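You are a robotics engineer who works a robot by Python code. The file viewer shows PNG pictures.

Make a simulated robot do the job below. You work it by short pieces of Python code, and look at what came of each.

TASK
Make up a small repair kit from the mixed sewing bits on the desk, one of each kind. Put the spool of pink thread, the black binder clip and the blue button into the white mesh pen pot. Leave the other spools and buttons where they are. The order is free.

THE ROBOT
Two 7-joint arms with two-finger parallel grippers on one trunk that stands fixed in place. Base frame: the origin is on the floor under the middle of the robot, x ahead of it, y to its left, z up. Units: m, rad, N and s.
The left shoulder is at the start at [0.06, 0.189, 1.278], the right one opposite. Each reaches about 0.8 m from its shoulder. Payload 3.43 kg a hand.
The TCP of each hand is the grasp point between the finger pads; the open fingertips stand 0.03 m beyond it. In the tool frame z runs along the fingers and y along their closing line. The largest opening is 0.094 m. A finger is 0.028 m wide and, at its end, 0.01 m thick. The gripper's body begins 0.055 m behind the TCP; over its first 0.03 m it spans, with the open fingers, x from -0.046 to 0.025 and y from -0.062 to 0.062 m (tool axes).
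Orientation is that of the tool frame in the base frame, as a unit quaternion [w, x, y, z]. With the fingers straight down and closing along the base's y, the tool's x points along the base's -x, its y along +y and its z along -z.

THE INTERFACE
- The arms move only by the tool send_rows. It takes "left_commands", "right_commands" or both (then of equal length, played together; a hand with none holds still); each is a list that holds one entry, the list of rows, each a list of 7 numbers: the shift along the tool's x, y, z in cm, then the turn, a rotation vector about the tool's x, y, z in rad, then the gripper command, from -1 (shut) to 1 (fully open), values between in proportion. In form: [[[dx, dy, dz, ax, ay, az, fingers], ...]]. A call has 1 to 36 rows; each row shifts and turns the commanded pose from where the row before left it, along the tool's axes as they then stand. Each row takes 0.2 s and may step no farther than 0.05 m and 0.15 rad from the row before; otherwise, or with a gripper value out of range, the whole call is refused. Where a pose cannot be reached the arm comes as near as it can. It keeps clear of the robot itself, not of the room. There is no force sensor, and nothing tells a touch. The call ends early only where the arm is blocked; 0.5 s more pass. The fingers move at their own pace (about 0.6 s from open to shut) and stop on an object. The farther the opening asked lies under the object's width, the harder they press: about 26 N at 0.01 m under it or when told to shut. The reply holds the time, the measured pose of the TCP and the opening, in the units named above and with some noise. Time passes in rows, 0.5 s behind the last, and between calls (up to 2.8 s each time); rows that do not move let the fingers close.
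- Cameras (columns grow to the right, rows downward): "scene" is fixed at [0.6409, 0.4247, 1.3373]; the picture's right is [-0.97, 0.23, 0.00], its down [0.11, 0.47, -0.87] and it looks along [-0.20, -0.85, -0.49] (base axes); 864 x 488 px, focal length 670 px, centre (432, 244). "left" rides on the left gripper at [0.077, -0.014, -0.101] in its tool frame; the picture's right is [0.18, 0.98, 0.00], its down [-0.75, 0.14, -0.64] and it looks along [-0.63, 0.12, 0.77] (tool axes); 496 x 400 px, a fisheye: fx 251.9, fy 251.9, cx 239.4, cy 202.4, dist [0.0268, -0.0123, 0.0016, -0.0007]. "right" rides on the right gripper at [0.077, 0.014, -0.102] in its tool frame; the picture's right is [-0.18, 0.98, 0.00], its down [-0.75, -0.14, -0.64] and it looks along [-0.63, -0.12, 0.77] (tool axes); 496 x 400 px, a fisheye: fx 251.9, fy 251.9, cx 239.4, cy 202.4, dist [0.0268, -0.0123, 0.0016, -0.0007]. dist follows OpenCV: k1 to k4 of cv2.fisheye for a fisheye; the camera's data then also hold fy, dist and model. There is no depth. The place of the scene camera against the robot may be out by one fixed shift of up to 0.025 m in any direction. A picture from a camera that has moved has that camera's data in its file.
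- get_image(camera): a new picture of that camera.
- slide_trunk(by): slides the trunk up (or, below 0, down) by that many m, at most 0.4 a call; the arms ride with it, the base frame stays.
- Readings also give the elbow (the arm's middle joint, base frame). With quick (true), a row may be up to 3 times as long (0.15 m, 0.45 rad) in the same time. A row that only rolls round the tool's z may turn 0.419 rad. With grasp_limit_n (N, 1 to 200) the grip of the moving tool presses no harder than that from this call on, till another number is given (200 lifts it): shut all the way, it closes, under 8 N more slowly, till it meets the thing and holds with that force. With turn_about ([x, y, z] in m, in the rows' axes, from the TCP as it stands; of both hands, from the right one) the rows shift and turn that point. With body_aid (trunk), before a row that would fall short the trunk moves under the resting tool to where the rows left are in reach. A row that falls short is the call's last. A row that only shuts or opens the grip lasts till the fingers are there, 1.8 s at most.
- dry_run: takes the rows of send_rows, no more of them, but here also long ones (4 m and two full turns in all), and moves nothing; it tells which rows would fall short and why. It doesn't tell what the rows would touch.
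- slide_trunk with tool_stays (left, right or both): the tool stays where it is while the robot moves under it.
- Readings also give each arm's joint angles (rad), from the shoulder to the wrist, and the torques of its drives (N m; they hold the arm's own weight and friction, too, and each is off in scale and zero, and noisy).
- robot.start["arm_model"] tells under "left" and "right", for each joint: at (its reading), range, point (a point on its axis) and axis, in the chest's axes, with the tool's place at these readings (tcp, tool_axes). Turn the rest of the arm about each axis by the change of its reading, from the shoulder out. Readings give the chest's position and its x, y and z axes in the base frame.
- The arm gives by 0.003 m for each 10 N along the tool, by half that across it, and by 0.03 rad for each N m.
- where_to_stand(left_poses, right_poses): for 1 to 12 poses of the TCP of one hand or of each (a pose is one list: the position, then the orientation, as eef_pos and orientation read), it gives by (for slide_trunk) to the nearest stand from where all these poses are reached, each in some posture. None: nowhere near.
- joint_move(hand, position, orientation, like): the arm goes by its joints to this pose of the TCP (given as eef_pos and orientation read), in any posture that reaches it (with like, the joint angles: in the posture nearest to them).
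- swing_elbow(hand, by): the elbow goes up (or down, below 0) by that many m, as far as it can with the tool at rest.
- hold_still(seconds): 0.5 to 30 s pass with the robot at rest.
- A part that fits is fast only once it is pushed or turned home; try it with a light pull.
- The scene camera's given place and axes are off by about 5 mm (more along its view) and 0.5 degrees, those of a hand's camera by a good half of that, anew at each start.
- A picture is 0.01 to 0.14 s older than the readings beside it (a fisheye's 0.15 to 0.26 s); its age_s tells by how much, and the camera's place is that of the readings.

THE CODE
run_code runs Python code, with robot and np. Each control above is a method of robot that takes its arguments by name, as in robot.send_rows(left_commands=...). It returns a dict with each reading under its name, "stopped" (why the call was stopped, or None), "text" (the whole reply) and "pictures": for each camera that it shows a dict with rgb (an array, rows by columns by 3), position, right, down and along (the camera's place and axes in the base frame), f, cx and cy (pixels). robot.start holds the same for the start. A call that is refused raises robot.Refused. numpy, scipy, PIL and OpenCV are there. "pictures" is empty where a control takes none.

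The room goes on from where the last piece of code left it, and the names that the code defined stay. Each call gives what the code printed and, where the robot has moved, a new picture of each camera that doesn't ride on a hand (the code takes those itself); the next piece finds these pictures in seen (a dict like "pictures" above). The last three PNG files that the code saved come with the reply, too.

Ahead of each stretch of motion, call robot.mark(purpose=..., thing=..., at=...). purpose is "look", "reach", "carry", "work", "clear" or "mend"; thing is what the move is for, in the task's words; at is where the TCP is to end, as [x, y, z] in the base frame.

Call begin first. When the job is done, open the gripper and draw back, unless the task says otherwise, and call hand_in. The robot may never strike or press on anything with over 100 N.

Request:
begin()

```text
The code runs in /workdir/runs/start0.
time_s: 0.0
left_eef_pos: [0.4141, 0.01, 1.1084]
left_orientation: [-0.001, 0.0, 1.0, 0.002]
left_finger_gap: 0.0943
left_joint angles: [-0.468, 0.461, 0.307, 1.737, 0.0, 0.637, 0.468]
left_joint torques: [-0.77, -11.47, -9.27, -3.49, 0.08, -0.02, -0.02]
left_elbow: [0.2442, 0.0978, 1.5087]
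right_eef_pos: [0.3711, -0.3516, 1.0635]
right_orientation: [-0.001, 0.0, 1.0, 0.0]
right_finger_gap: 0.0939
right_joint angles: [0.48, 0.056, 1.066, 1.417, 0.0, 0.6, -0.48]
right_joint torques: [0.12, -9.23, -9.5, -3.44, -0.02, 0.11, 0.03]
right_elbow: [0.2086, -0.2659, 1.4723]
trunk travel left (down, up): [-0.85, 0.14]
chest position: [0.002, -0.0016, 1.2776]
chest axes: [[1.0, -0.0002, -0.0014], [0.0002, 1.0, 0.001], [0.0014, -0.001, 1.0]]
at 0 s; pictures: scene
```

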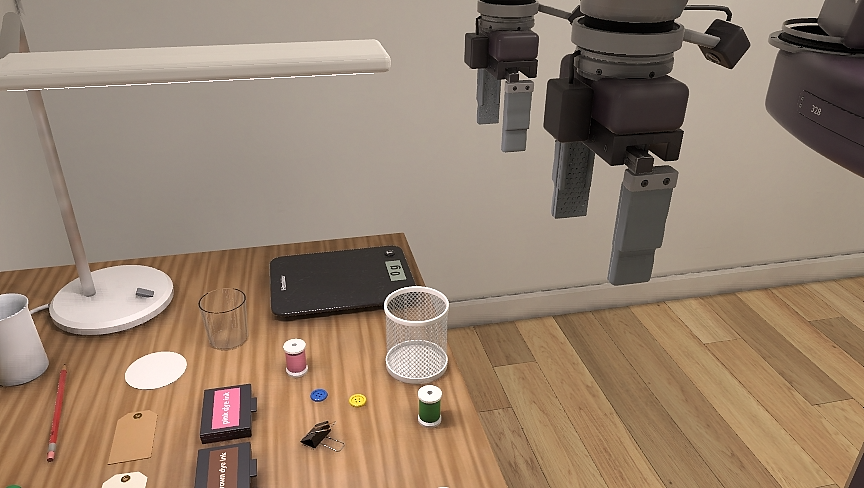

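```python
from PIL import Image
import json
print(robot.start.keys())
print(robot.start['text'])
print(robot.start['arm_model'])
P={}
for c in ['scene','left','right']:
    r=robot.get_image(camera=c)
    p=r['pictures'][c]
    P[c]=p
    print(c,{k:v for k,v in p.items() if k!='rgb'})
    im=Image.fromarray(p['rgb'])
    if c!='scene': im.resize((im.width*2,im.height*2),Image.LANCZOS).save(c+'.png')
im=Image.fromarray(P['scene']['rgb']).crop((180,230,520,488));im.resize((im.width*4,im.height*4),Image.LANCZOS).save('crop.png')
```

```text
dict_keys(['stopped', 'text', 'time_s', 'left_eef_pos', 'left_orientation', 'left_finger_gap', 'left_joint angles', 'left_joint torques', 'left_elbow', 'right_eef_pos', 'right_orientation', 'right_finger_gap', 'right_joint angles', 'right_joint torques', 'right_elbow', 'trunk travel left (down, up)', 'chest position', 'chest axes', 'pictures', 'arm_model'])
time_s: 0.0
left_eef_pos: [0.4141, 0.01, 1.1084]
left_orientation: [-0.001, 0.0, 1.0, 0.002]
left_finger_gap: 0.0943
left_joint angles: [-0.468, 0.461, 0.307, 1.737, 0.0, 0.637, 0.468]
left_joint torques: [-0.77, -11.47, -9.27, -3.49, 0.08, -0.02, -0.02]
left_elbow: [0.2442, 0.0978, 1.5087]
right_eef_pos: [0.3711, -0.3516, 1.0635]
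right_orientation: [-0.001, 0.0, 1.0, 0.0]
right_finger_gap: 0.0939
right_joint angles: [0.48, 0.056, 1.066, 1.417, 0.0, 0.6, -0.48]
right_joint torques: [0.12, -9.23, -9.5, -3.44, -0.02, 0.11, 0.03]
right_elbow: [0.2086, -0.2659, 1.4723]
trunk travel left (down, up): [-0.85, 0.14]
chest position: [0.002, -0.0016, 1.2776]
chest axes: [[1.0, -0.0002, -0.0014], [0.0002, 1.0, 0.001], [0.0014, -0.001, 1.0]]
{'left': {'at': [-0.46775, 0.46007, 0.30788, 1.7359, -0.00035, 0.63739, 0.46775], 'range': [[-2.25147, 2.25147], [-0.31416, 2.70526], [-0.45379, 1.65806], [0.03491, 2.56563], [-2.86234, 2.86234], [-2.00713, 0.95993], [-3.00197, 3.00197]], 'point': [[0.0583, 0.19, -0.0997], [0.0582, 0.1901, 0.0003], [0.1209, 0.1584, 0.1427], [0.2415, 0.0975, 0.233], [0.3124, 0.0617, 0.1843], [0.4104, 0.0122, 0.0367], [0.4105, 0.0121, -0.0333]], 'axis': [[-0.0014, 0.001, 1.0], [0.4509, 0.8926, -0.0002], [0.4509, 0.8926, -0.0002], [0.4509, 0.8926, -0.0002], [-0.5326, 0.2692, 0.8024], [0.4511, 0.8925, 0.0], [-0.0018, 0.0009, 1.0]], 'slides': [False, False, False, False, False, False, False], 'tcp': [0.4108, 0.012, -0.1683], 'tool_axes': [[-1.0, 0.0003, -0.0018], [0.0003, 1.0, -0.0009], [0.0018, -0.0009, -1.0]]}, 'right': {'at': [0.47962, 0.0562, 1.06675, 1.41686, -0.00017, 0.60127, -0.47927], 'range': [[-2.25147, 2.25147], [-0.31416, 2.70526], [-0.45379, 1.65806], [0.03491, 2.56563], [-2.86234, 2.86234], [-2.00713, 0.95993], [-3.00197, 3.00197]], 'point': [[0.0583, -0.1877, -0.0993], [0.0582, -0.1876, 0.0007], [0.0659, -0.1916, 0.1592], [0.2061, -0.2645, 0.1969], [0.275, -0.3004, 0.1453], [0.3676, -0.3486, -0.0061], [0.3677, -0.3486, -0.0761]], 'axis': [[0.0014, -0.001, -1.0], [0.4615, 0.8871, -0.0002], [0.4615, 0.8871, -0.0002], [0.4615, 0.8871, -0.0002], [0.5033, -0.262, -0.8234], [0.4614,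 0.8872, -0.0003], [0.0018, -0.0013, -1.0]], 'slides': [False, False, False, False, False, False, False], 'tcp': [0.368, -0.3488, -0.2111], 'tool_axes': [[-1.0, 0.0003, -0.0018], [0.0003, 1.0, -0.0013], [0.0018, -0.0013, -1.0]]}}
scene {'position': array([0.6409, 0.4247, 1.3373]), 'right': array([-0.9728,  0.2317,  0.    ]), 'down': array([ 0.1131,  0.475 , -0.8727]), 'along': array([-0.2022, -0.8489, -0.4883]), 'f': 670.4, 'cx': 432.0, 'cy': 244.0, 'age_s': 0.109}
left {'position': array([ 0.337 , -0.005 ,  1.2085]), 'right': array([-0.1832,  0.9831,  0.002 ]), 'down': array([0.754 , 0.1392, 0.6419]), 'along': array([ 0.6307,  0.1191, -0.7668]), 'f': 251.9, 'cx': 239.4, 'cy': 202.4, 'fy': 251.9, 'dist': array([ 0.0268, -0.0123,  0.0016, -0.0007]), 'model': 'fisheye', 'age_s': 0.172}
right {'position': array([ 0.2931, -0.3357,  1.1672]), 'right': array([0.1839, 0.9829, 0.0015]), 'down': array([ 0.7534, -0.142 ,  0.6421]), 'along': array([ 0.6314, -0.1169, -0.7666]), 'f': 251.9, 'cx': 239.4, 'cy': 202.4, 'fy': 251.9, 'dist': array([ 0.0268, -0.0123,  0.0016, -0.0007]), 'model': 'fisheye', 'age_s': 0.228}
at 0 s; pictures: left.png, right.png, crop.png
```

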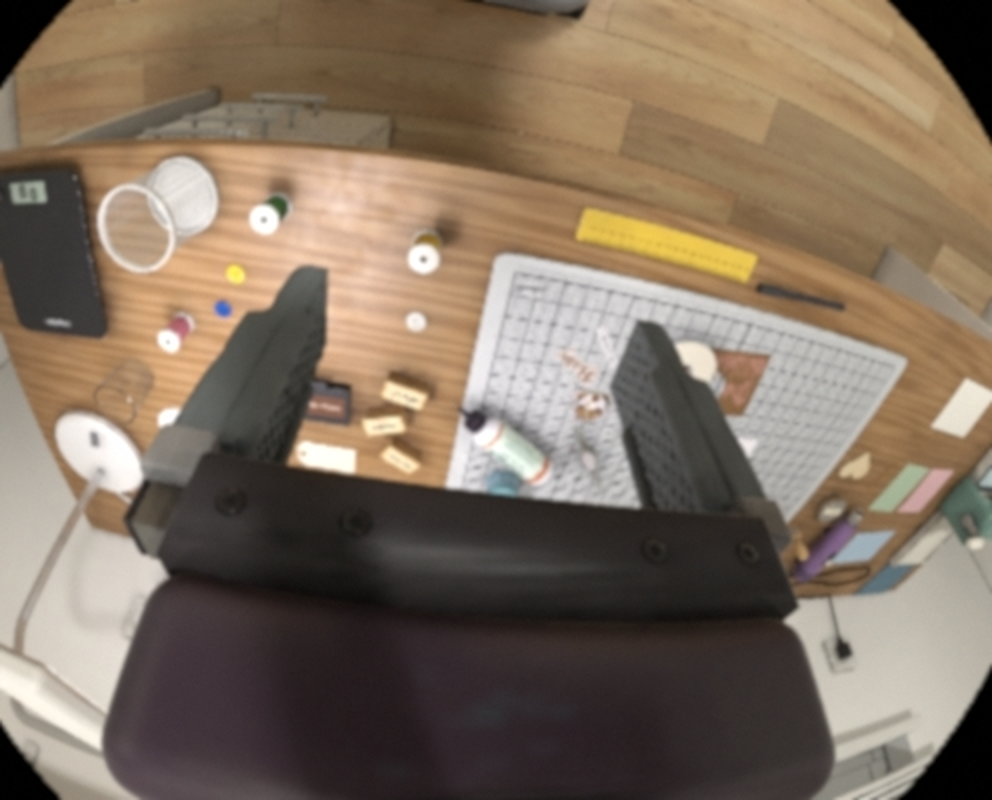

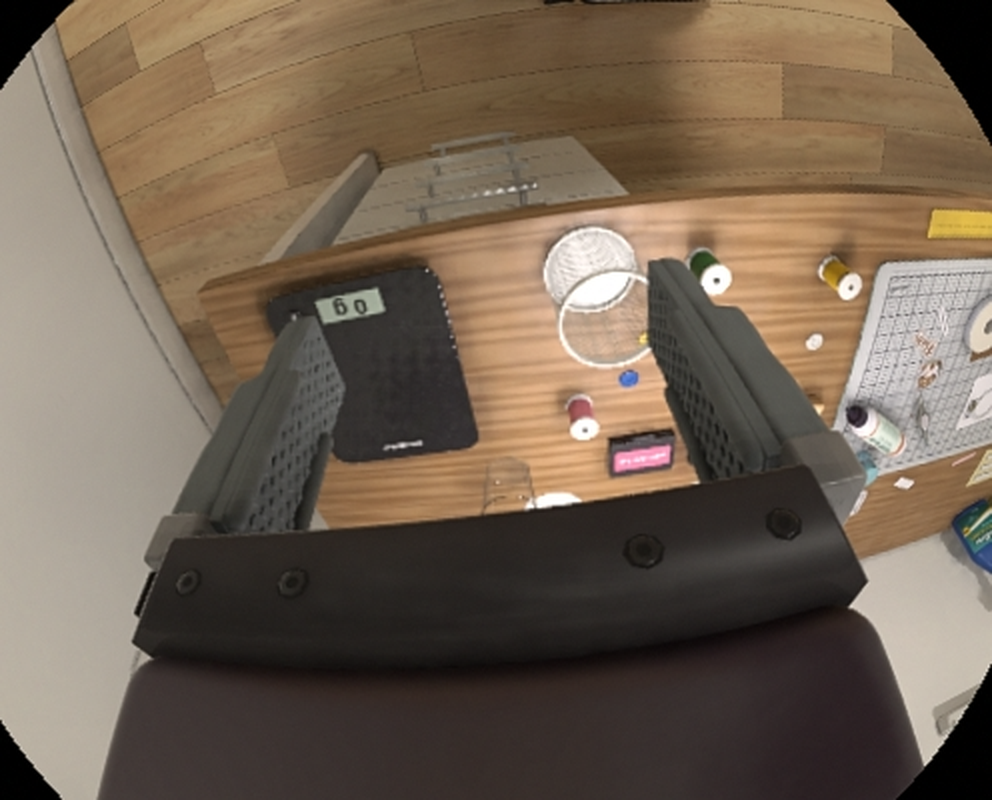

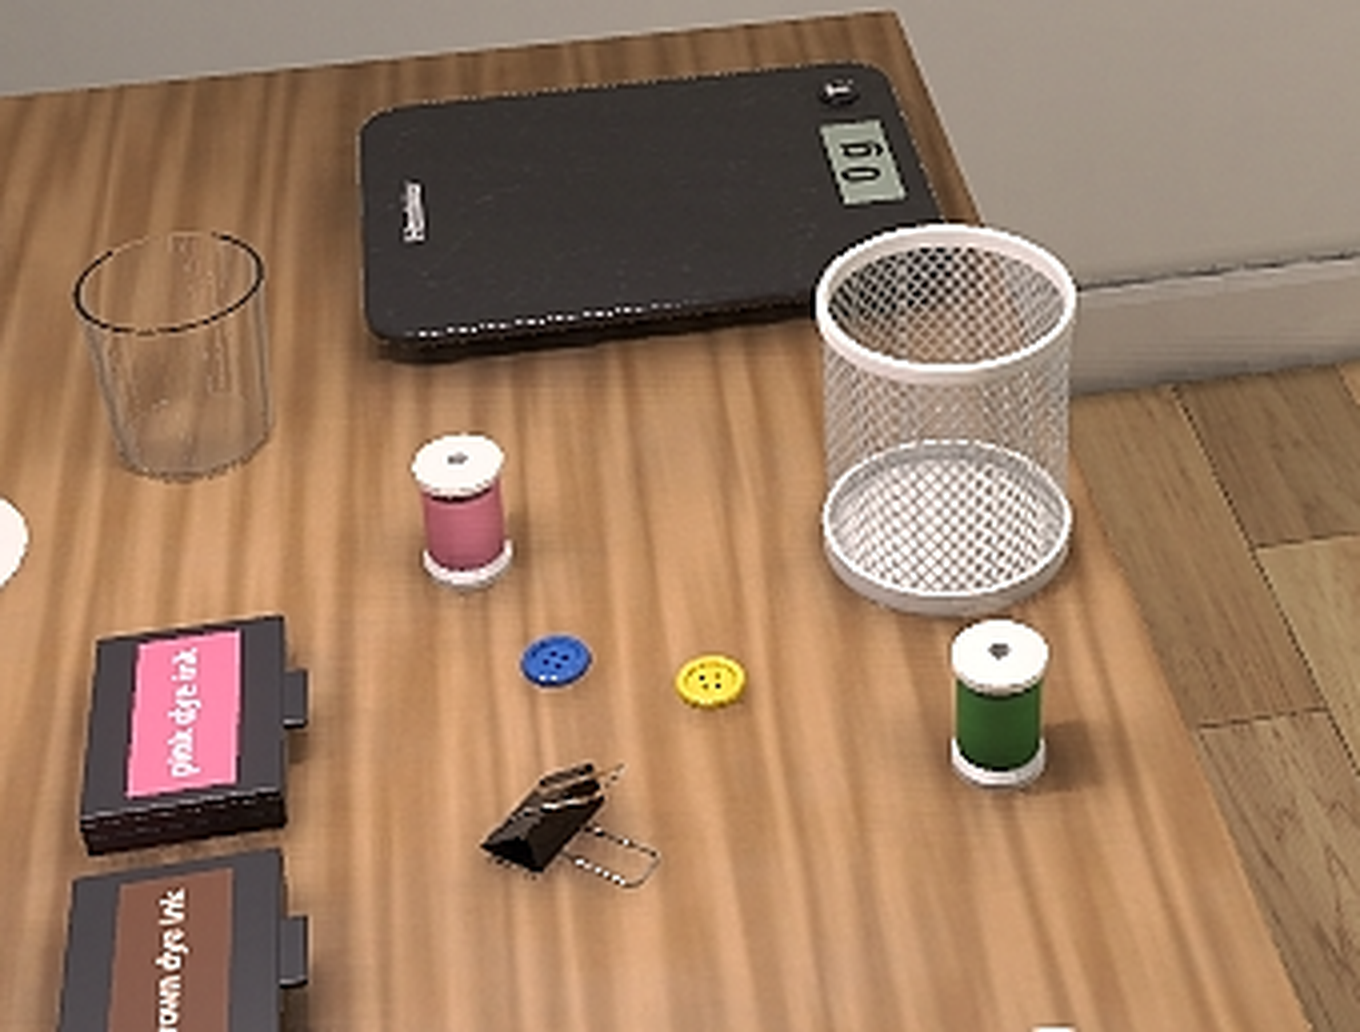

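```python
import cv2
from scipy.spatial.transform import Rotation as Rot
from scipy.optimize import least_squares
from PIL import ImageDraw
def camR(p): return np.array([p['right'],p['down'],p['along']],float)
def ray(p,u,v):
    if p.get('model')=='fisheye':
        x=(u-p['cx'])/p['f'];y=(v-p['cy'])/p['fy'];td=np.hypot(x,y);k=p['dist'];t=td
        for _ in range(20):
            t=td/(1+k[0]*t**2+k[1]*t**4+k[2]*t**6+k[3]*t**8)
        d=np.array([x/td*np.sin(t),y/td*np.sin(t),np.cos(t)])
    else:
        d=np.array([(u-p['cx'])/p['f'],(v-p['cy'])/p['f'],1.])
    d=camR(p).T@d
    return np.array(p['position'],float),d/np.linalg.norm(d)
def proj(p,X):
    X=np.atleast_2d(np.array(X,float));c=(X-p['position'])@camR(p).T
    if p.get('model')=='fisheye':
        r=np.hypot(c[:,0],c[:,1]);t=np.arctan2(r,c[:,2]);k=p['dist']
        td=t*(1+k[0]*t**2+k[1]*t**4+k[2]*t**6+k[3]*t**8)
        o=np.c_[p['cx']+p['f']*td*c[:,0]/r,p['cy']+p['fy']*td*c[:,1]/r]
    else:
        o=np.c_[p['cx']+p['f']*c[:,0]/c[:,2],p['cy']+p['f']*c[:,1]/c[:,2]]
    return o if len(o)>1 else o[0]
def tri(obs):
    A=np.zeros((3,3));b=np.zeros(3);L=[]
    for p,u,v in obs:
        o,d=ray(p,u,v);M=np.eye(3)-np.outer(d,d);A+=M;b+=M@o;L.append((o,M))
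    X=np.linalg.solve(A,b)
    return X,[np.linalg.norm(M@(X-o)) for o,M in L]
def onz(p,u,v,z):
    o,d=ray(p,u,v);return o+d*(z-o[2])/d[2]
def grab(c,n=4):
    ps=[robot.get_image(camera=c)['pictures'][c] for _ in range(n)]
    p=dict(ps[-1]);p['rgb']=np.mean([q['rgb'] for q in ps],0).astype(np.uint8)
    for k in ['position','right','down','along']: p[k]=np.mean([q[k] for q in ps],0)
    return p
def zoom(p,box,s,name,pts=None,grid=10,lines=None,gamma=1):
    x0,y0,x1,y1=box
    a=p['rgb'][y0:y1,x0:x1]
    if gamma!=1: a=(255*(a/255.)**gamma).astype(np.uint8)
    im=Image.fromarray(a).resize(((x1-x0)*s,(y1-y0)*s),Image.BICUBIC);d=ImageDraw.Draw(im)
    f=lambda u,v:((u-x0+.5)*s,(v-y0+.5)*s)
    if grid:
        for u in range((x0//grid+1)*grid,x1,grid):
            X=f(u,0)[0];d.line([X,0,X,8],fill=(0,255,255));d.text((X-8,9),str(u),fill=(0,255,255))
        for v in range((y0//grid+1)*grid,y1,grid):
            Y=f(0,v)[1];d.line([0,Y,8,Y],fill=(0,255,255));d.text((10,Y-5),str(v),fill=(0,255,255))
    if pts is not None:
        for u,v in np.atleast_2d(pts):
            X,Y=f(u,v);d.ellipse([X-2,Y-2,X+2,Y+2],fill=(0,255,0))
    if lines is not None:
        for l in lines:
            d.line([f(u,v) for u,v in l],fill=(0,255,0))
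    im.save(name)
P0={c:grab(c) for c in ['scene','left','right']}
zoom(P0['left'],(30,60,230,230),6,'a.png')
zoom(P0['right'],(250,100,440,250),6,'b.png')
zoom(P0['scene'],(270,275,460,465),6,'c.png')
print(robot.get_image(camera='scene')['text'])
```

```text
taken
at 0 s; pictures: a.png, b.png, c.png
```

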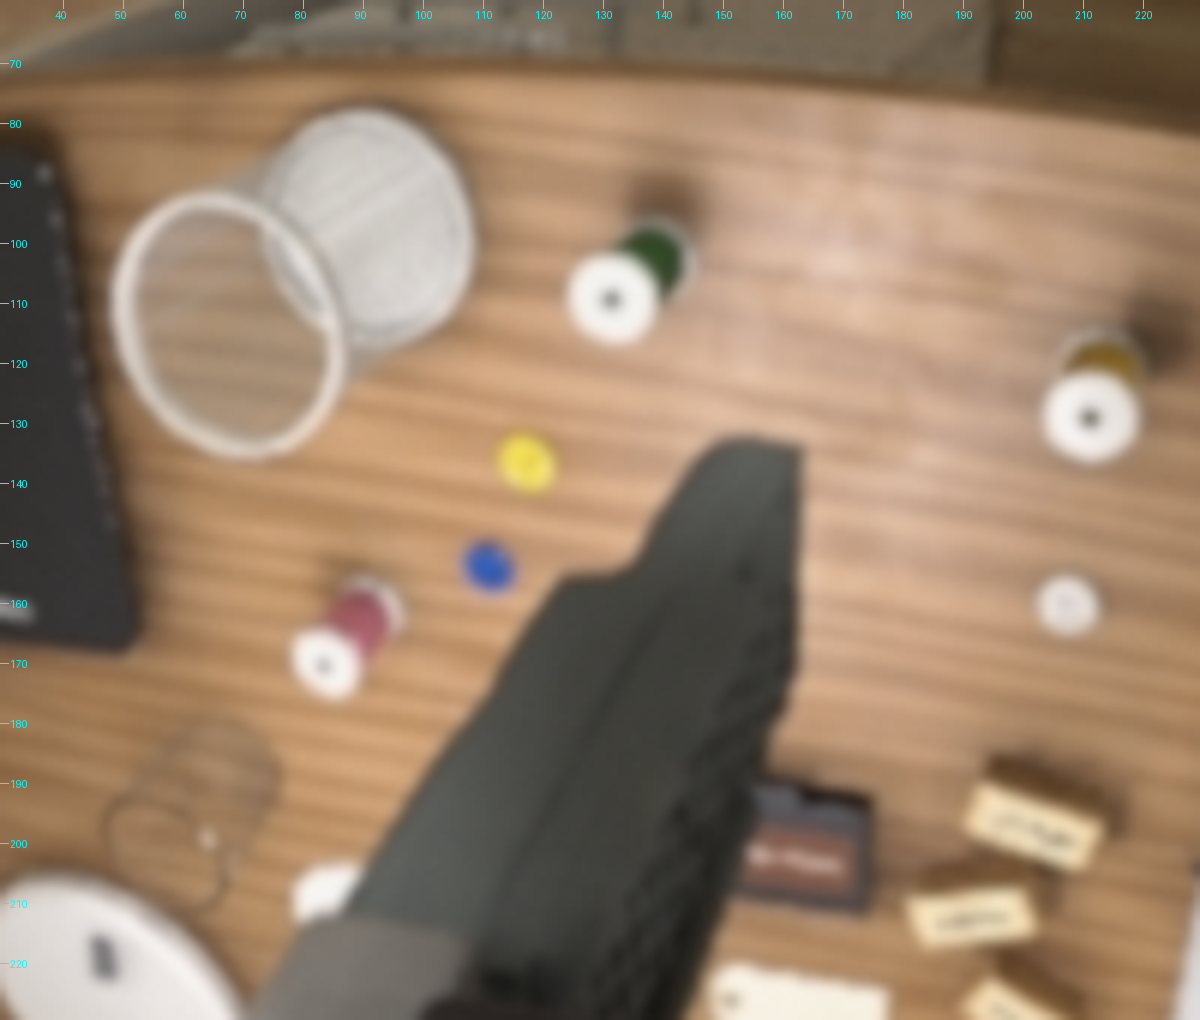

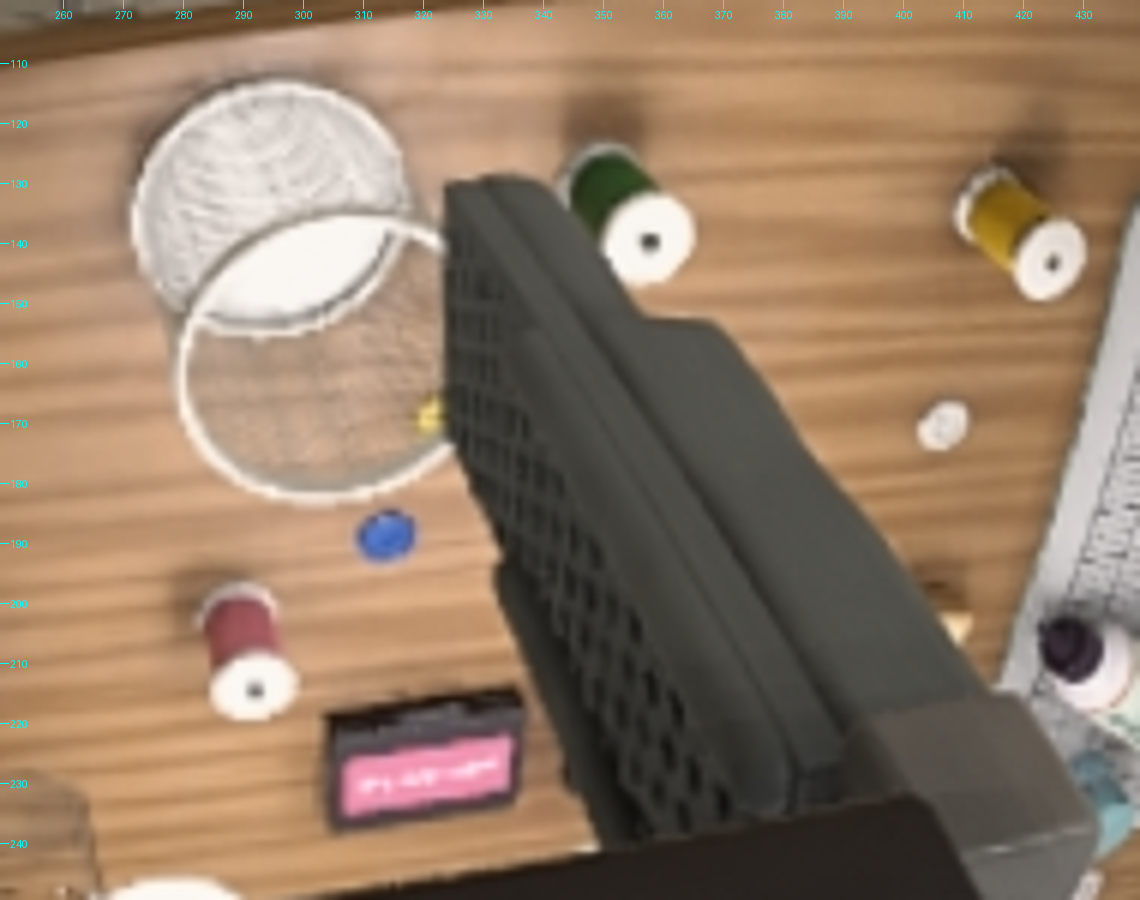

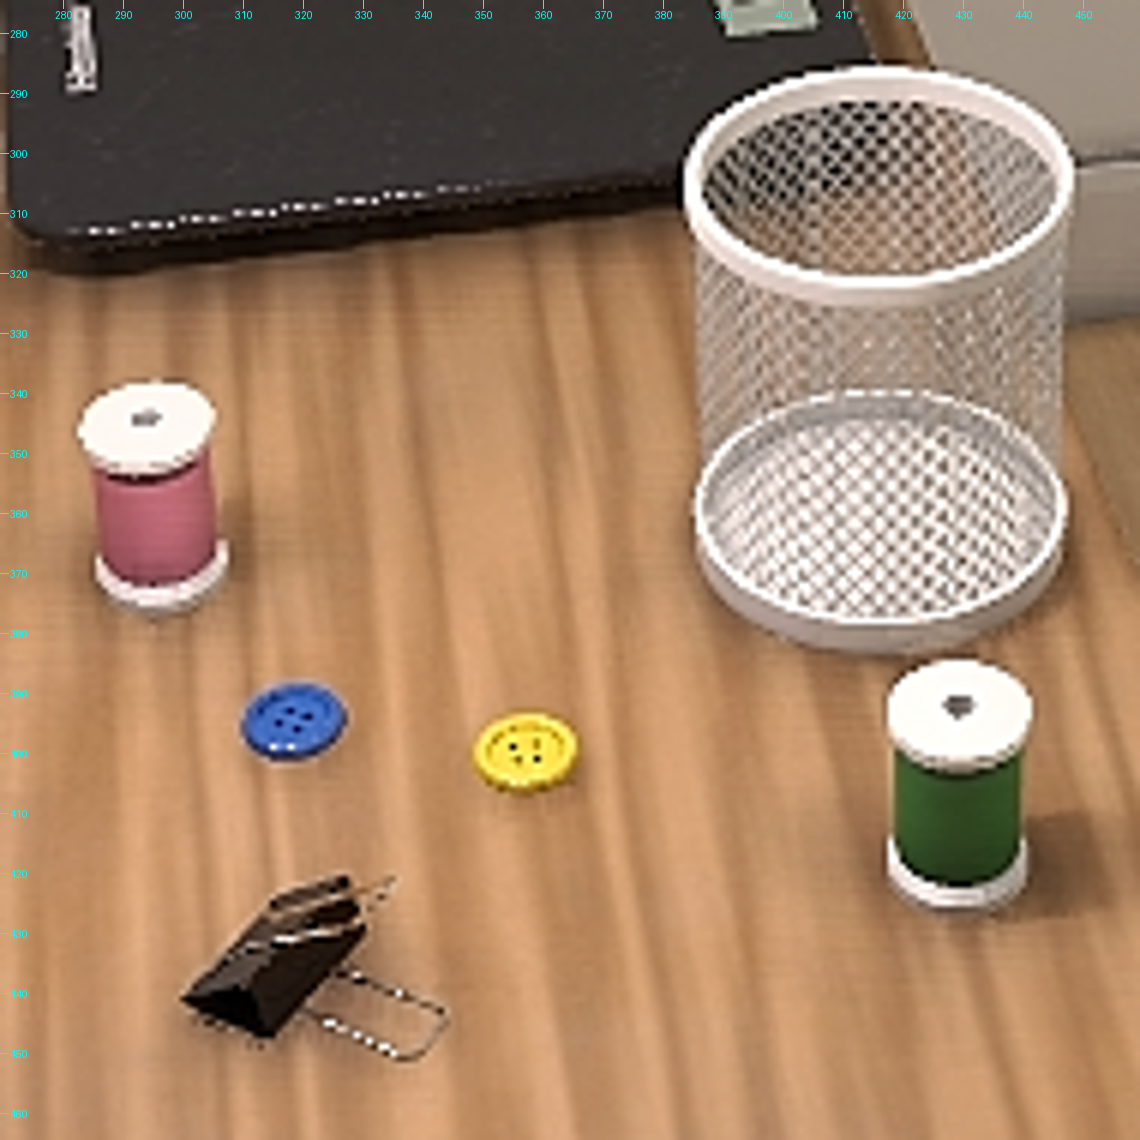

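```python
S,L,R=P0['scene'],P0['left'],P0['right']
feat={'pink':[(293.8,344),(83.4,170.3),(291.9,214.4)],
'green':[(429.1,392),(131.3,109.3),(357.8,139.7)],
'blue':[(318.4,394.3),(110.9,153.7),(313.7,188.8)],
'yellow':[(356.9,399.5),(117.2,136.5),None],
'ysp':[None,(211.1,129),(424.8,143.2)],
'white':[None,(207.5,160.2),(406.5,170.3)],
'rim':[(416,304),(67.5,113.6),(304,159.2)],
'bot':[(416.2,361),(90.8,97.5),(294,134)]}
for k,f in feat.items():
    obs=[(p,*q) for p,q in zip([S,L,R],f) if q]
    X,e=tri(obs);print(k,X.round(4),np.round(e,4))
    if f[0] and f[2]:
        X,e=tri(obs[1:]);print('   hands',X.round(4),np.round(e,4), proj(S,X).round(1))
```

```text
pink [ 0.6518 -0.294   0.7953] [0.0038 0.0025 0.0013]
   hands [ 0.6504 -0.293   0.7944] [0.0007 0.0007] [297.1 346.9]
green [ 0.5009 -0.1675  0.7951] [0.0024 0.0009 0.0024]
   hands [ 0.4987 -0.1671  0.7973] [0.0009 0.0009] [433.  390.8]
blue [ 0.6278 -0.2393  0.7532] [0.0037 0.0021 0.0018]
   hands [ 0.6252 -0.2382  0.754 ] [0.0004 0.0004] [323.  395.6]
yellow [ 0.5832 -0.2213  0.7519] [0.0018 0.0018]
ysp [ 0.5165 -0.0204  0.8016] [0.0007 0.0007]
white [ 0.6057 -0.0207  0.7608] [0.0002 0.0002]
rim [ 0.4945 -0.274   0.8466] [0.0028 0.0025 0.0018]
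   hands [ 0.4958 -0.2738  0.8424] [0.0007 0.0007] [415.9 309. ]
bot [ 0.4952 -0.2736  0.7562] [0.0015 0.0009 0.0023]
   hands [ 0.4946 -0.2732  0.7561] [0.0016 0.0016] [417.7 361.8]
at 0 s; pictures: none, as the robot has not moved
```

```python
for n,(u,v,z) in {'lampbase':(111,296,0.765),'stem':(88,294,0.765),'glass':(227,335,0.752),'glasstop':(222,301,0.82),'clipA':(300,441,.751),'clipB':(314,447,.751),'wire1':(338,451,.751),'wire2':(344,444,.751),'ink1':(251,383,.768),'ink2':(251,426,.768),'inktab':(257,398,.76),'inktab2':(257,410,.76),'ink3':(249,443,.768)}.items():
    print(n,onz(S,u,v,z).round(4))
for u,v in [(378,40),(390,68),(0,55),(0,90),(20,0),(35,90)]:
    o,d=ray(S,u,v);print((u,v),[ (o+d*(y-o[1])/d[1]).round(3) for y in (-0.1,-0.2,-0.3,-0.4,-0.5)])
zoom(L,(0,190,140,400),6,'a.png',grid=20)
zoom(S,(290,410,355,460),16,'b.png',grid=5,gamma=0.55)
zoom(S,(0,0,432,320),3,'c.png',grid=20)
```

```text
lampbase [ 0.9213 -0.5254  0.765 ]
stem [ 0.9567 -0.5395  0.765 ]
glass [ 0.7476 -0.4003  0.752 ]
glasstop [ 0.744  -0.3856  0.82  ]
clipA [ 0.6587 -0.1696  0.751 ]
clipB [ 0.6435 -0.1564  0.751 ]
wire1 [ 0.617  -0.1438  0.751 ]
wire2 [ 0.609 -0.153  0.751]
ink1 [ 0.7123 -0.2669  0.768 ]
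ink2 [ 0.7125 -0.1896  0.768 ]
inktab [ 0.706  -0.2461  0.76  ]
inktab2 [ 0.7063 -0.2242  0.76  ]
ink3 [ 0.7147 -0.1627  0.768 ]
(378, 40) [array([ 0.559, -0.1  ,  1.222]), array([ 0.543, -0.2  ,  1.2  ]), array([ 0.528, -0.3  ,  1.178]), array([ 0.512, -0.4  ,  1.156]), array([ 0.496, -0.5  ,  1.134])]
(390, 68) [array([ 0.55, -0.1 ,  1.2 ]), array([ 0.533, -0.2  ,  1.173]), array([ 0.516, -0.3  ,  1.147]), array([ 0.498, -0.4  ,  1.121]), array([ 0.481, -0.5  ,  1.095])]
(0, 55) [array([ 0.823, -0.1  ,  1.225]), array([ 0.858, -0.2  ,  1.204]), array([ 0.892, -0.3  ,  1.182]), array([ 0.927, -0.4  ,  1.161]), array([ 0.962, -0.5  ,  1.139])]
(0, 90) [array([ 0.83 , -0.1  ,  1.201]), array([ 0.866, -0.2  ,  1.175]), array([ 0.902, -0.3  ,  1.149]), array([ 0.938, -0.4  ,  1.123]), array([ 0.974, -0.5  ,  1.097])]
(20, 0) [array([ 0.801, -0.1  ,  1.26 ]), array([ 0.831, -0.2  ,  1.246]), array([ 0.862, -0.3  ,  1.231]), array([ 0.892, -0.4  ,  1.216]), array([ 0.922, -0.5  ,  1.202])]
(35, 90) [array([ 0.808, -0.1  ,  1.199]), array([ 0.839, -0.2  ,  1.173]), array([ 0.871, -0.3  ,  1.147]), array([ 0.903, -0.4  ,  1.121]), array([ 0.935, -0.5  ,  1.094])]
at 0 s; pictures: a.png, b.png, c.png
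```

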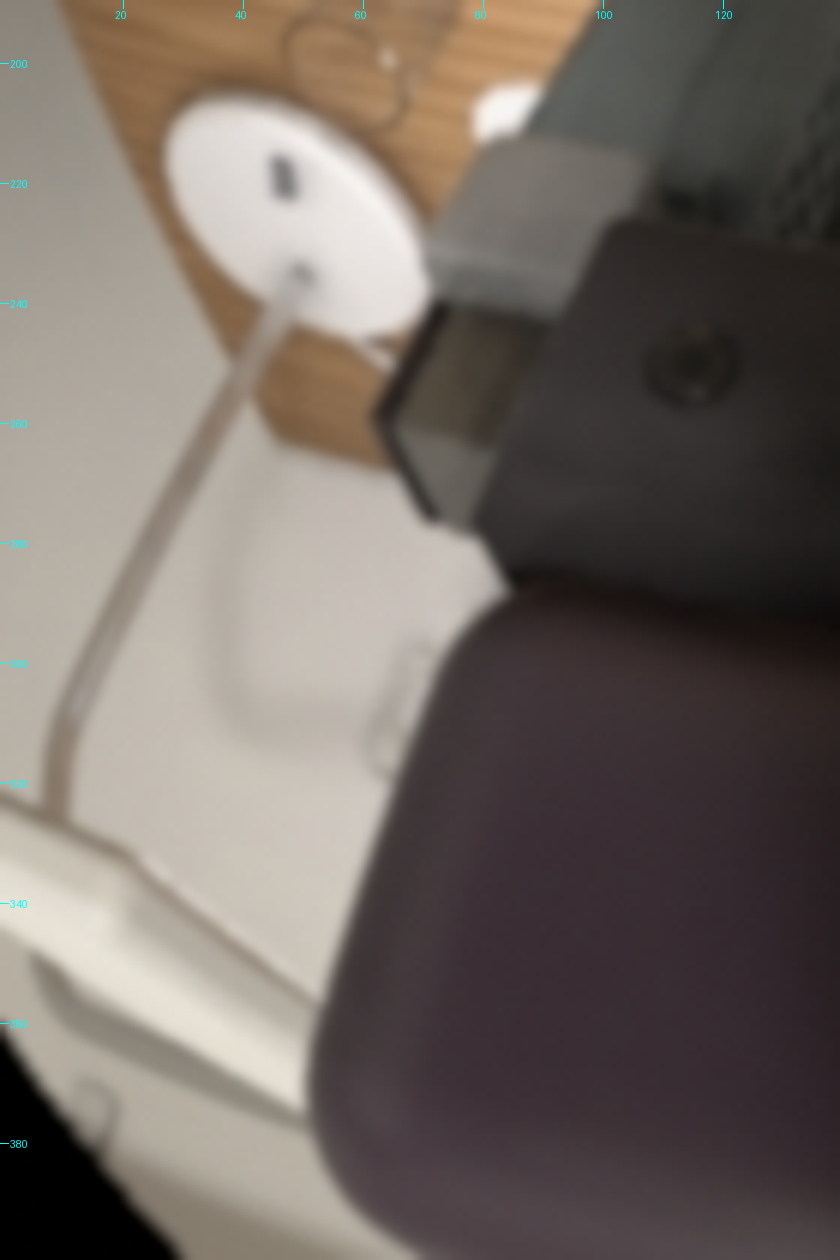

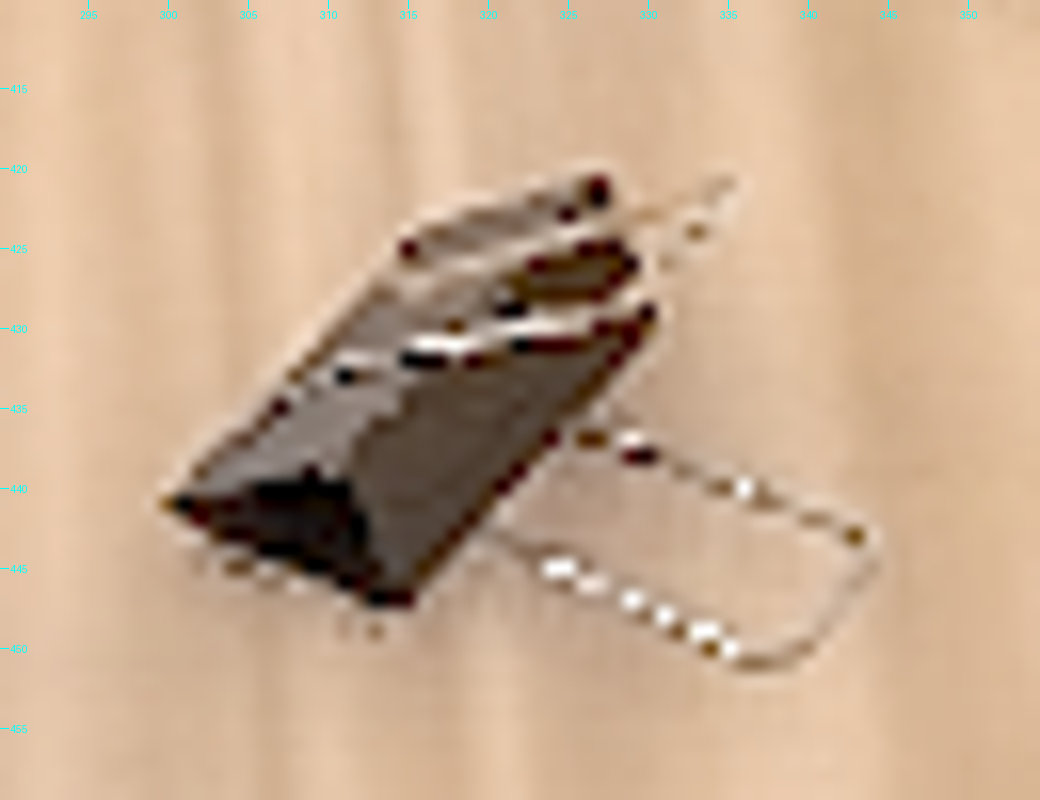

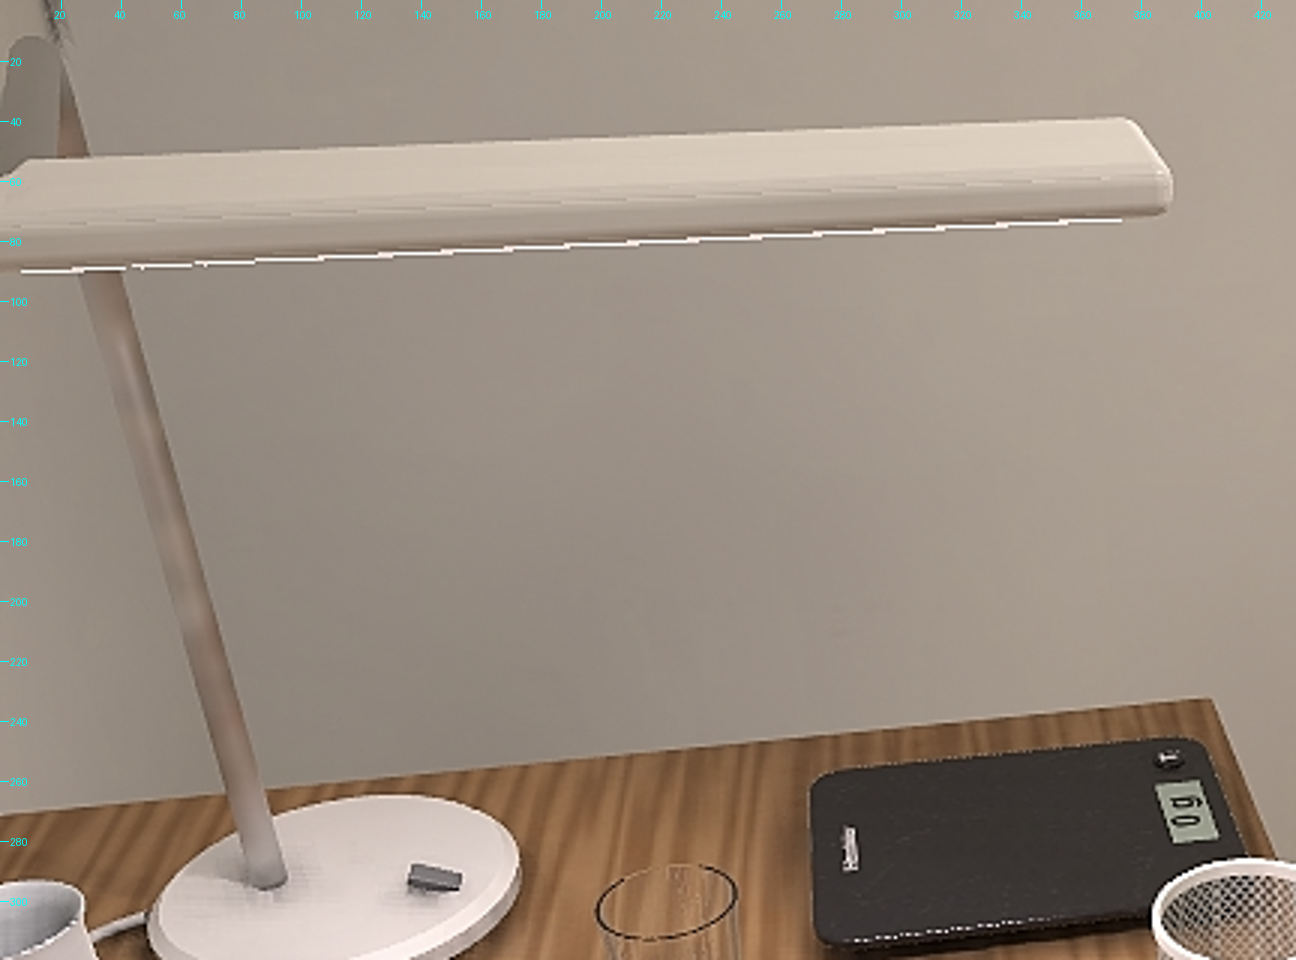

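```python
for u,v in [(50,236),(10,312),(8,326),(0,322),(0,345),(22,333),(19,345),(20,356),(52,357),(50,378),(5,350),(50,377)]:
    o,d=ray(L,u,v);print((u,v),d.round(3),'az',np.degrees(np.arctan2(d[1],d[0])).round(1),'el',np.degrees(np.arcsin(d[2])).round(1))
print(tri([(S,88,294),(L,50,236)]))
print(tri([(S,18,15),(L,10,312)]))
zoom(L,(0,290,100,400),9,'a.png',grid=10)
zoom(R,(0,200,496,400),2,'b.png',grid=20)
```

```text
(50, 236) [ 0.673 -0.56  -0.483] az -39.8 el -28.9
(10, 312) [ 0.755 -0.628 -0.188] az -39.8 el -10.8
(8, 326) [ 0.769 -0.624 -0.141] az -39.0 el -8.1
(0, 322) [ 0.749 -0.648 -0.138] az -40.8 el -7.9
(0, 345) [ 0.774 -0.63  -0.066] az -39.2 el -3.8
(22, 333) [ 0.802 -0.58  -0.145] az -35.9 el -8.3
(19, 345) [ 0.809 -0.58  -0.101] az -35.6 el -5.8
(20, 356) [ 0.82  -0.569 -0.066] az -34.7 el -3.8
(52, 357) [ 0.872 -0.476 -0.115] az -28.6 el -6.6
(50, 378) [ 0.883 -0.467 -0.04 ] az -27.9 el -2.3
(5, 350) [ 0.788 -0.613 -0.059] az -37.9 el -3.4
(50, 377) [ 0.883 -0.468 -0.043] az -27.9 el -2.5
(array([ 0.94777777, -0.51391966,  0.77510898]), [np.float64(0.004554910839678874), np.float64(0.00455491083967862)])
(array([ 0.91896745, -0.4888896 ,  1.12581688]), [np.float64(0.060862828434077844), np.float64(0.060862828434077414)])
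at 0 s; pictures: a.png, b.png
```

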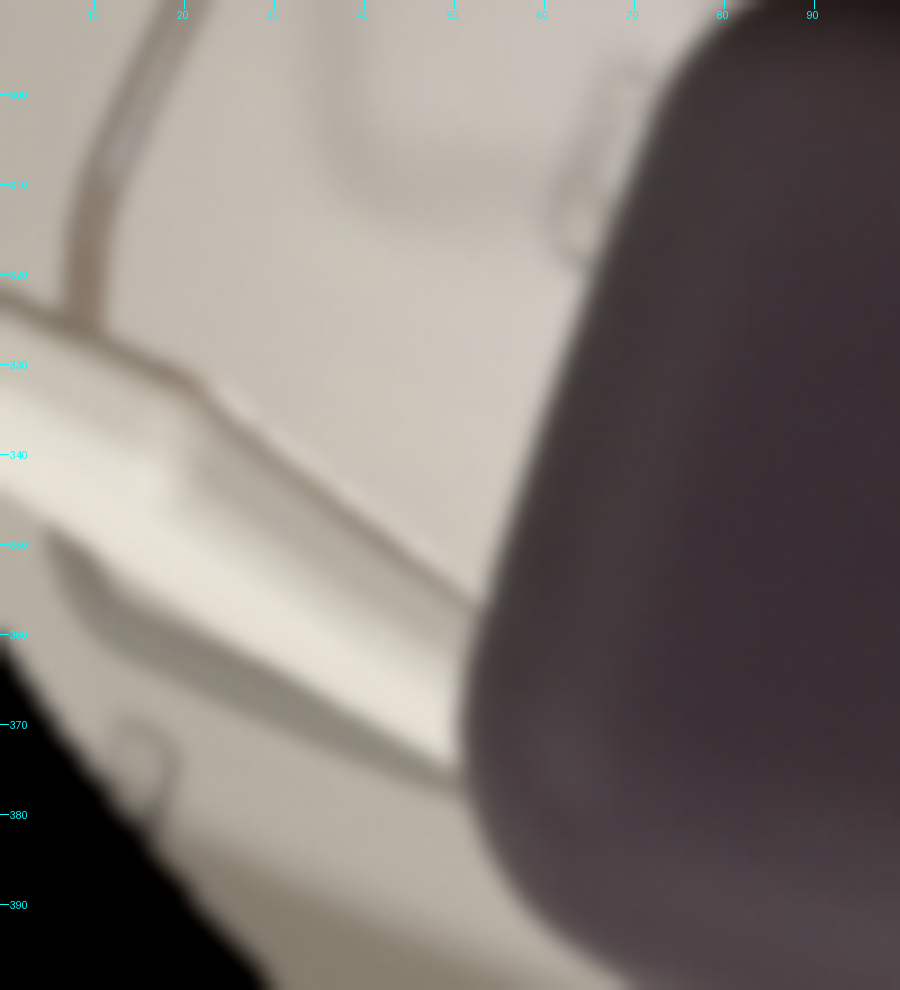

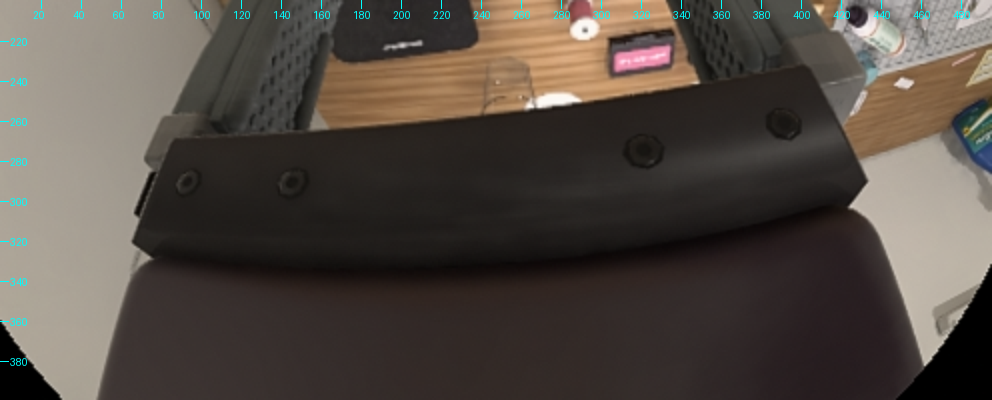

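```python
def q2R(q): return Rot.from_quat([q[1],q[2],q[3],q[0]]).as_matrix()
def R2q(R): 
    q=Rot.from_matrix(R).as_quat();return [q[3],q[0],q[1],q[2]]
st=robot.start
def toolpts(pos,Rm,pts): return np.array(pos)+np.array(pts)@Rm.T
def fingerlines(pos,Rm,gap,p,th=0.01):
    ls=[]
    for s in (1,-1):
        for z in (0.03,):
            ls.append(proj(p,toolpts(pos,Rm,[[-.014,s*gap/2,z],[.014,s*gap/2,z],[.014,s*(gap/2+th),z],[-.014,s*(gap/2+th),z],[-.014,s*gap/2,z]])))
        for x in (-.014,.014):
            ls.append(proj(p,toolpts(pos,Rm,[[x,s*gap/2,z] for z in np.linspace(.03,-.055,8)])))
    return ls
zoom(S,(530,0,770,300),4,'a.png',grid=20,lines=fingerlines(st['left_eef_pos'],q2R(st['left_orientation']),0.094,S),gamma=.7)
zoom(R,(60,110,440,300),3,'b.png',grid=20,lines=fingerlines(st['right_eef_pos'],q2R(st['right_orientation']),0.094,R),gamma=.7)
def circ(c,r,n=60): 
    t=np.linspace(0,2*np.pi,n);return np.c_[c[0]+r*np.cos(t),c[1]+r*np.sin(t),np.full(n,c[2])]
for z in (0.84,0.845,0.85):
    a=[onz(S,u,v,z) for u,v in [(383.5,305),(448.5,303),(416,285.3),(416,322)]]
    print(z,np.round(a,4),np.linalg.norm(a[0]-a[1]),np.linalg.norm(a[2]-a[3]))
a=[onz(S,u,v,.76) for u,v in [(385.5,360),(447.2,359),(416,339.5),(416,379)]]
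print(np.round(a,4),np.linalg.norm(a[0]-a[1]),np.linalg.norm(a[2]-a[3]))
a=[onz(S,u,v,.795) for u,v in [(282.5,346),(305.3,344)]];print(np.linalg.norm(a[0]-a[1]))
a=[onz(S,u,v,.753) for u,v in [(309.7,395),(327.2,394)]];print(np.linalg.norm(a[0]-a[1]))
for u,v,z in [(300,441,.751),(315,425,.751),(314.5,447.5,.751),(330.3,429,.751),(311,438.5,.765),(327,420.5,.765)]: print(onz(S,u,v,z).round(4))
```

```text
0.84 [[ 0.5344 -0.2957  0.84  ]
 [ 0.4507 -0.2805  0.84  ]
 [ 0.4831 -0.3323  0.84  ]
 [ 0.5011 -0.2491  0.84  ]] 0.08515837542715461 0.08516429656085221
0.845 [[ 0.5355 -0.2885  0.845 ]
 [ 0.4526 -0.2734  0.845 ]
 [ 0.4847 -0.3247  0.845 ]
 [ 0.5025 -0.2423  0.845 ]] 0.08430216815360589 0.08430802975448934
0.85 [[ 0.5366 -0.2813  0.85  ]
 [ 0.4545 -0.2664  0.85  ]
 [ 0.4863 -0.3171  0.85  ]
 [ 0.5039 -0.2355  0.85  ]] 0.08344596088005721 0.0834517629481265
[[ 0.5369 -0.2822  0.76  ]
 [ 0.4555 -0.2649  0.76  ]
 [ 0.4874 -0.3167  0.76  ]
 [ 0.5051 -0.235   0.76  ]] 0.08317803232945656 0.08363170200454438
0.029305569971332854
0.022095573201693287
[ 0.6587 -0.1696  0.751 ]
[ 0.6394 -0.1917  0.751 ]
[ 0.6429 -0.1555  0.751 ]
[ 0.6221 -0.1808  0.751 ]
[ 0.6457 -0.1564  0.765 ]
[ 0.6249 -0.1811  0.765 ]
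at 0 s; pictures: a.png, b.png
```

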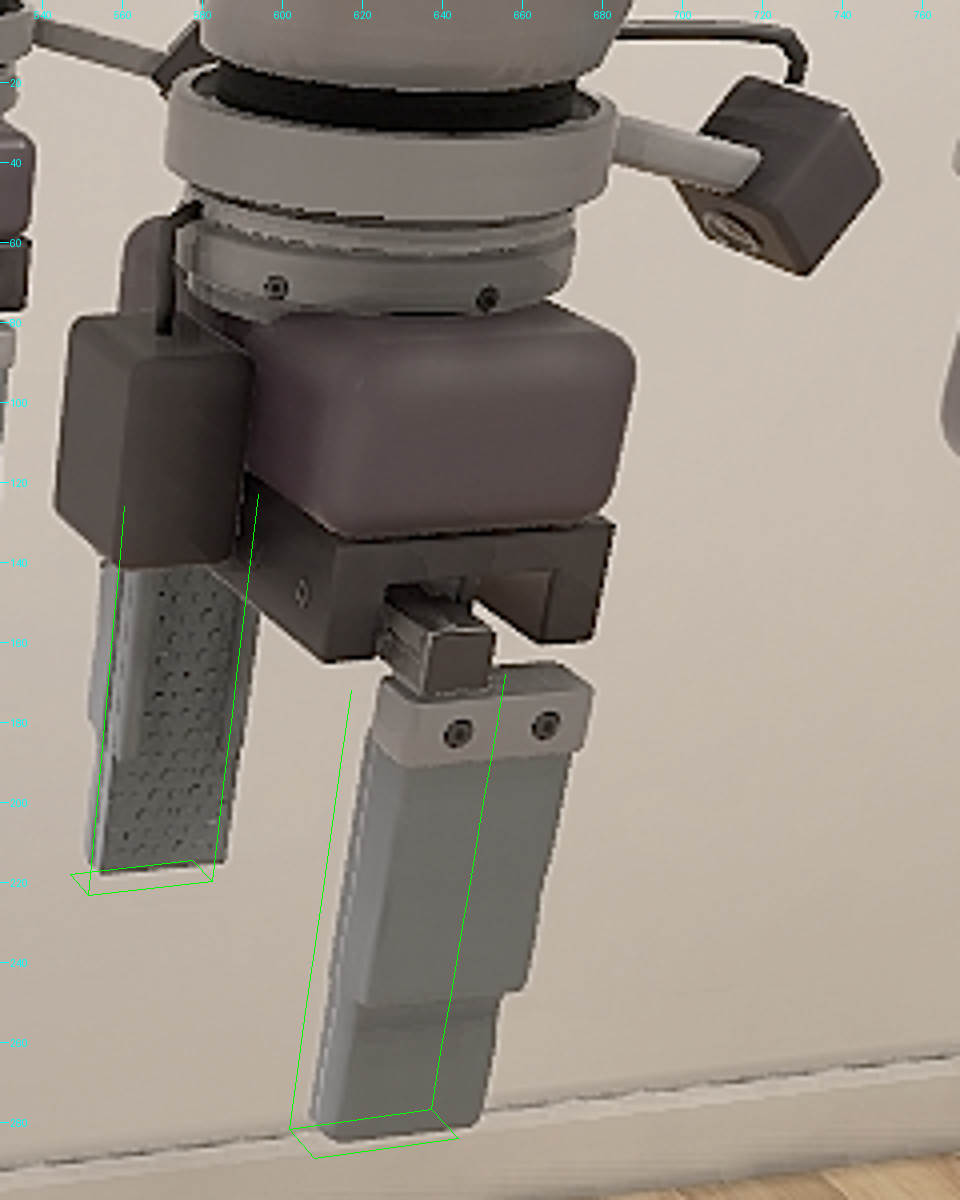

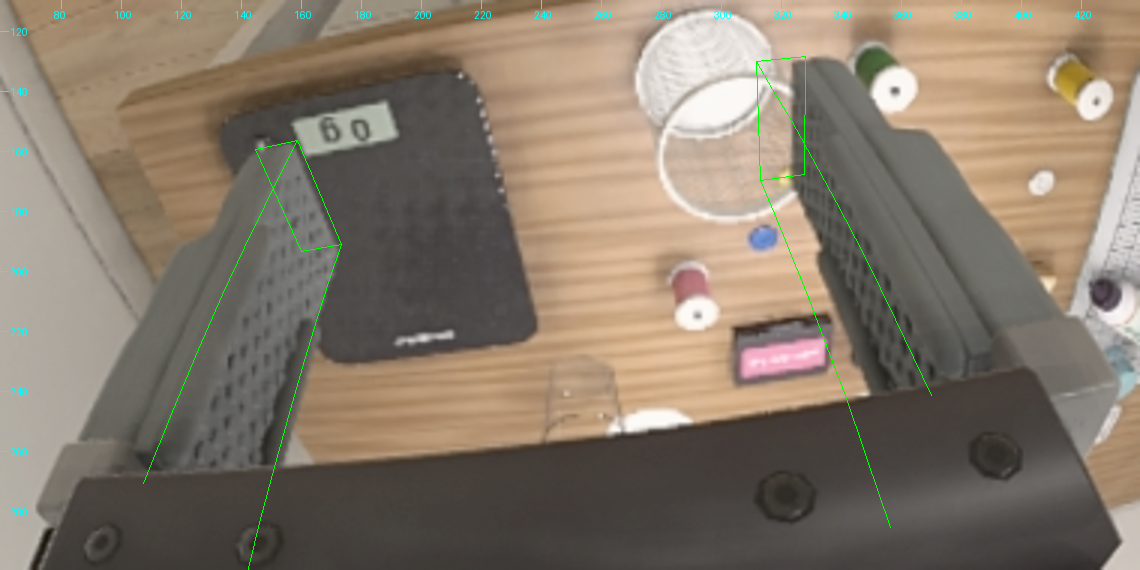

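```python
rl=fingerlines(st['right_eef_pos'],q2R(st['right_orientation']),0.094,R)
zoom(R,(100,140,190,230),10,'a.png',grid=10,gamma=.6)
zoom(R,(300,115,390,205),10,'b.png',grid=10,gamma=.6)
zoom(L,(60,110,440,300),3,'c.png',grid=20,lines=fingerlines(st['left_eef_pos'],q2R(st['left_orientation']),0.094,L),gamma=.7)
for l in rl[0:1]+rl[3:4]: print(l.round(1))
Rr=q2R(st['right_orientation']);print(Rr.T@(R['position']-st['right_eef_pos']),camR(R)@Rr)
```

```text
[[312.9 169.7]
 [311.7 130.2]
 [328.  128.2]
 [327.7 167.7]
 [312.9 169.7]]
[[173.2 191.2]
 [158.7 156.3]
 [144.7 159.4]
 [160.1 193.4]
 [173.2 191.2]]
[ 0.07820724  0.0159     -0.10354379] [[-0.18389663  0.9829     -0.0018678 ]
 [-0.75211429 -0.142      -0.64360551]
 [-0.63293194 -0.1169      0.76533567]]
at 0 s; pictures: a.png, b.png, c.png
```

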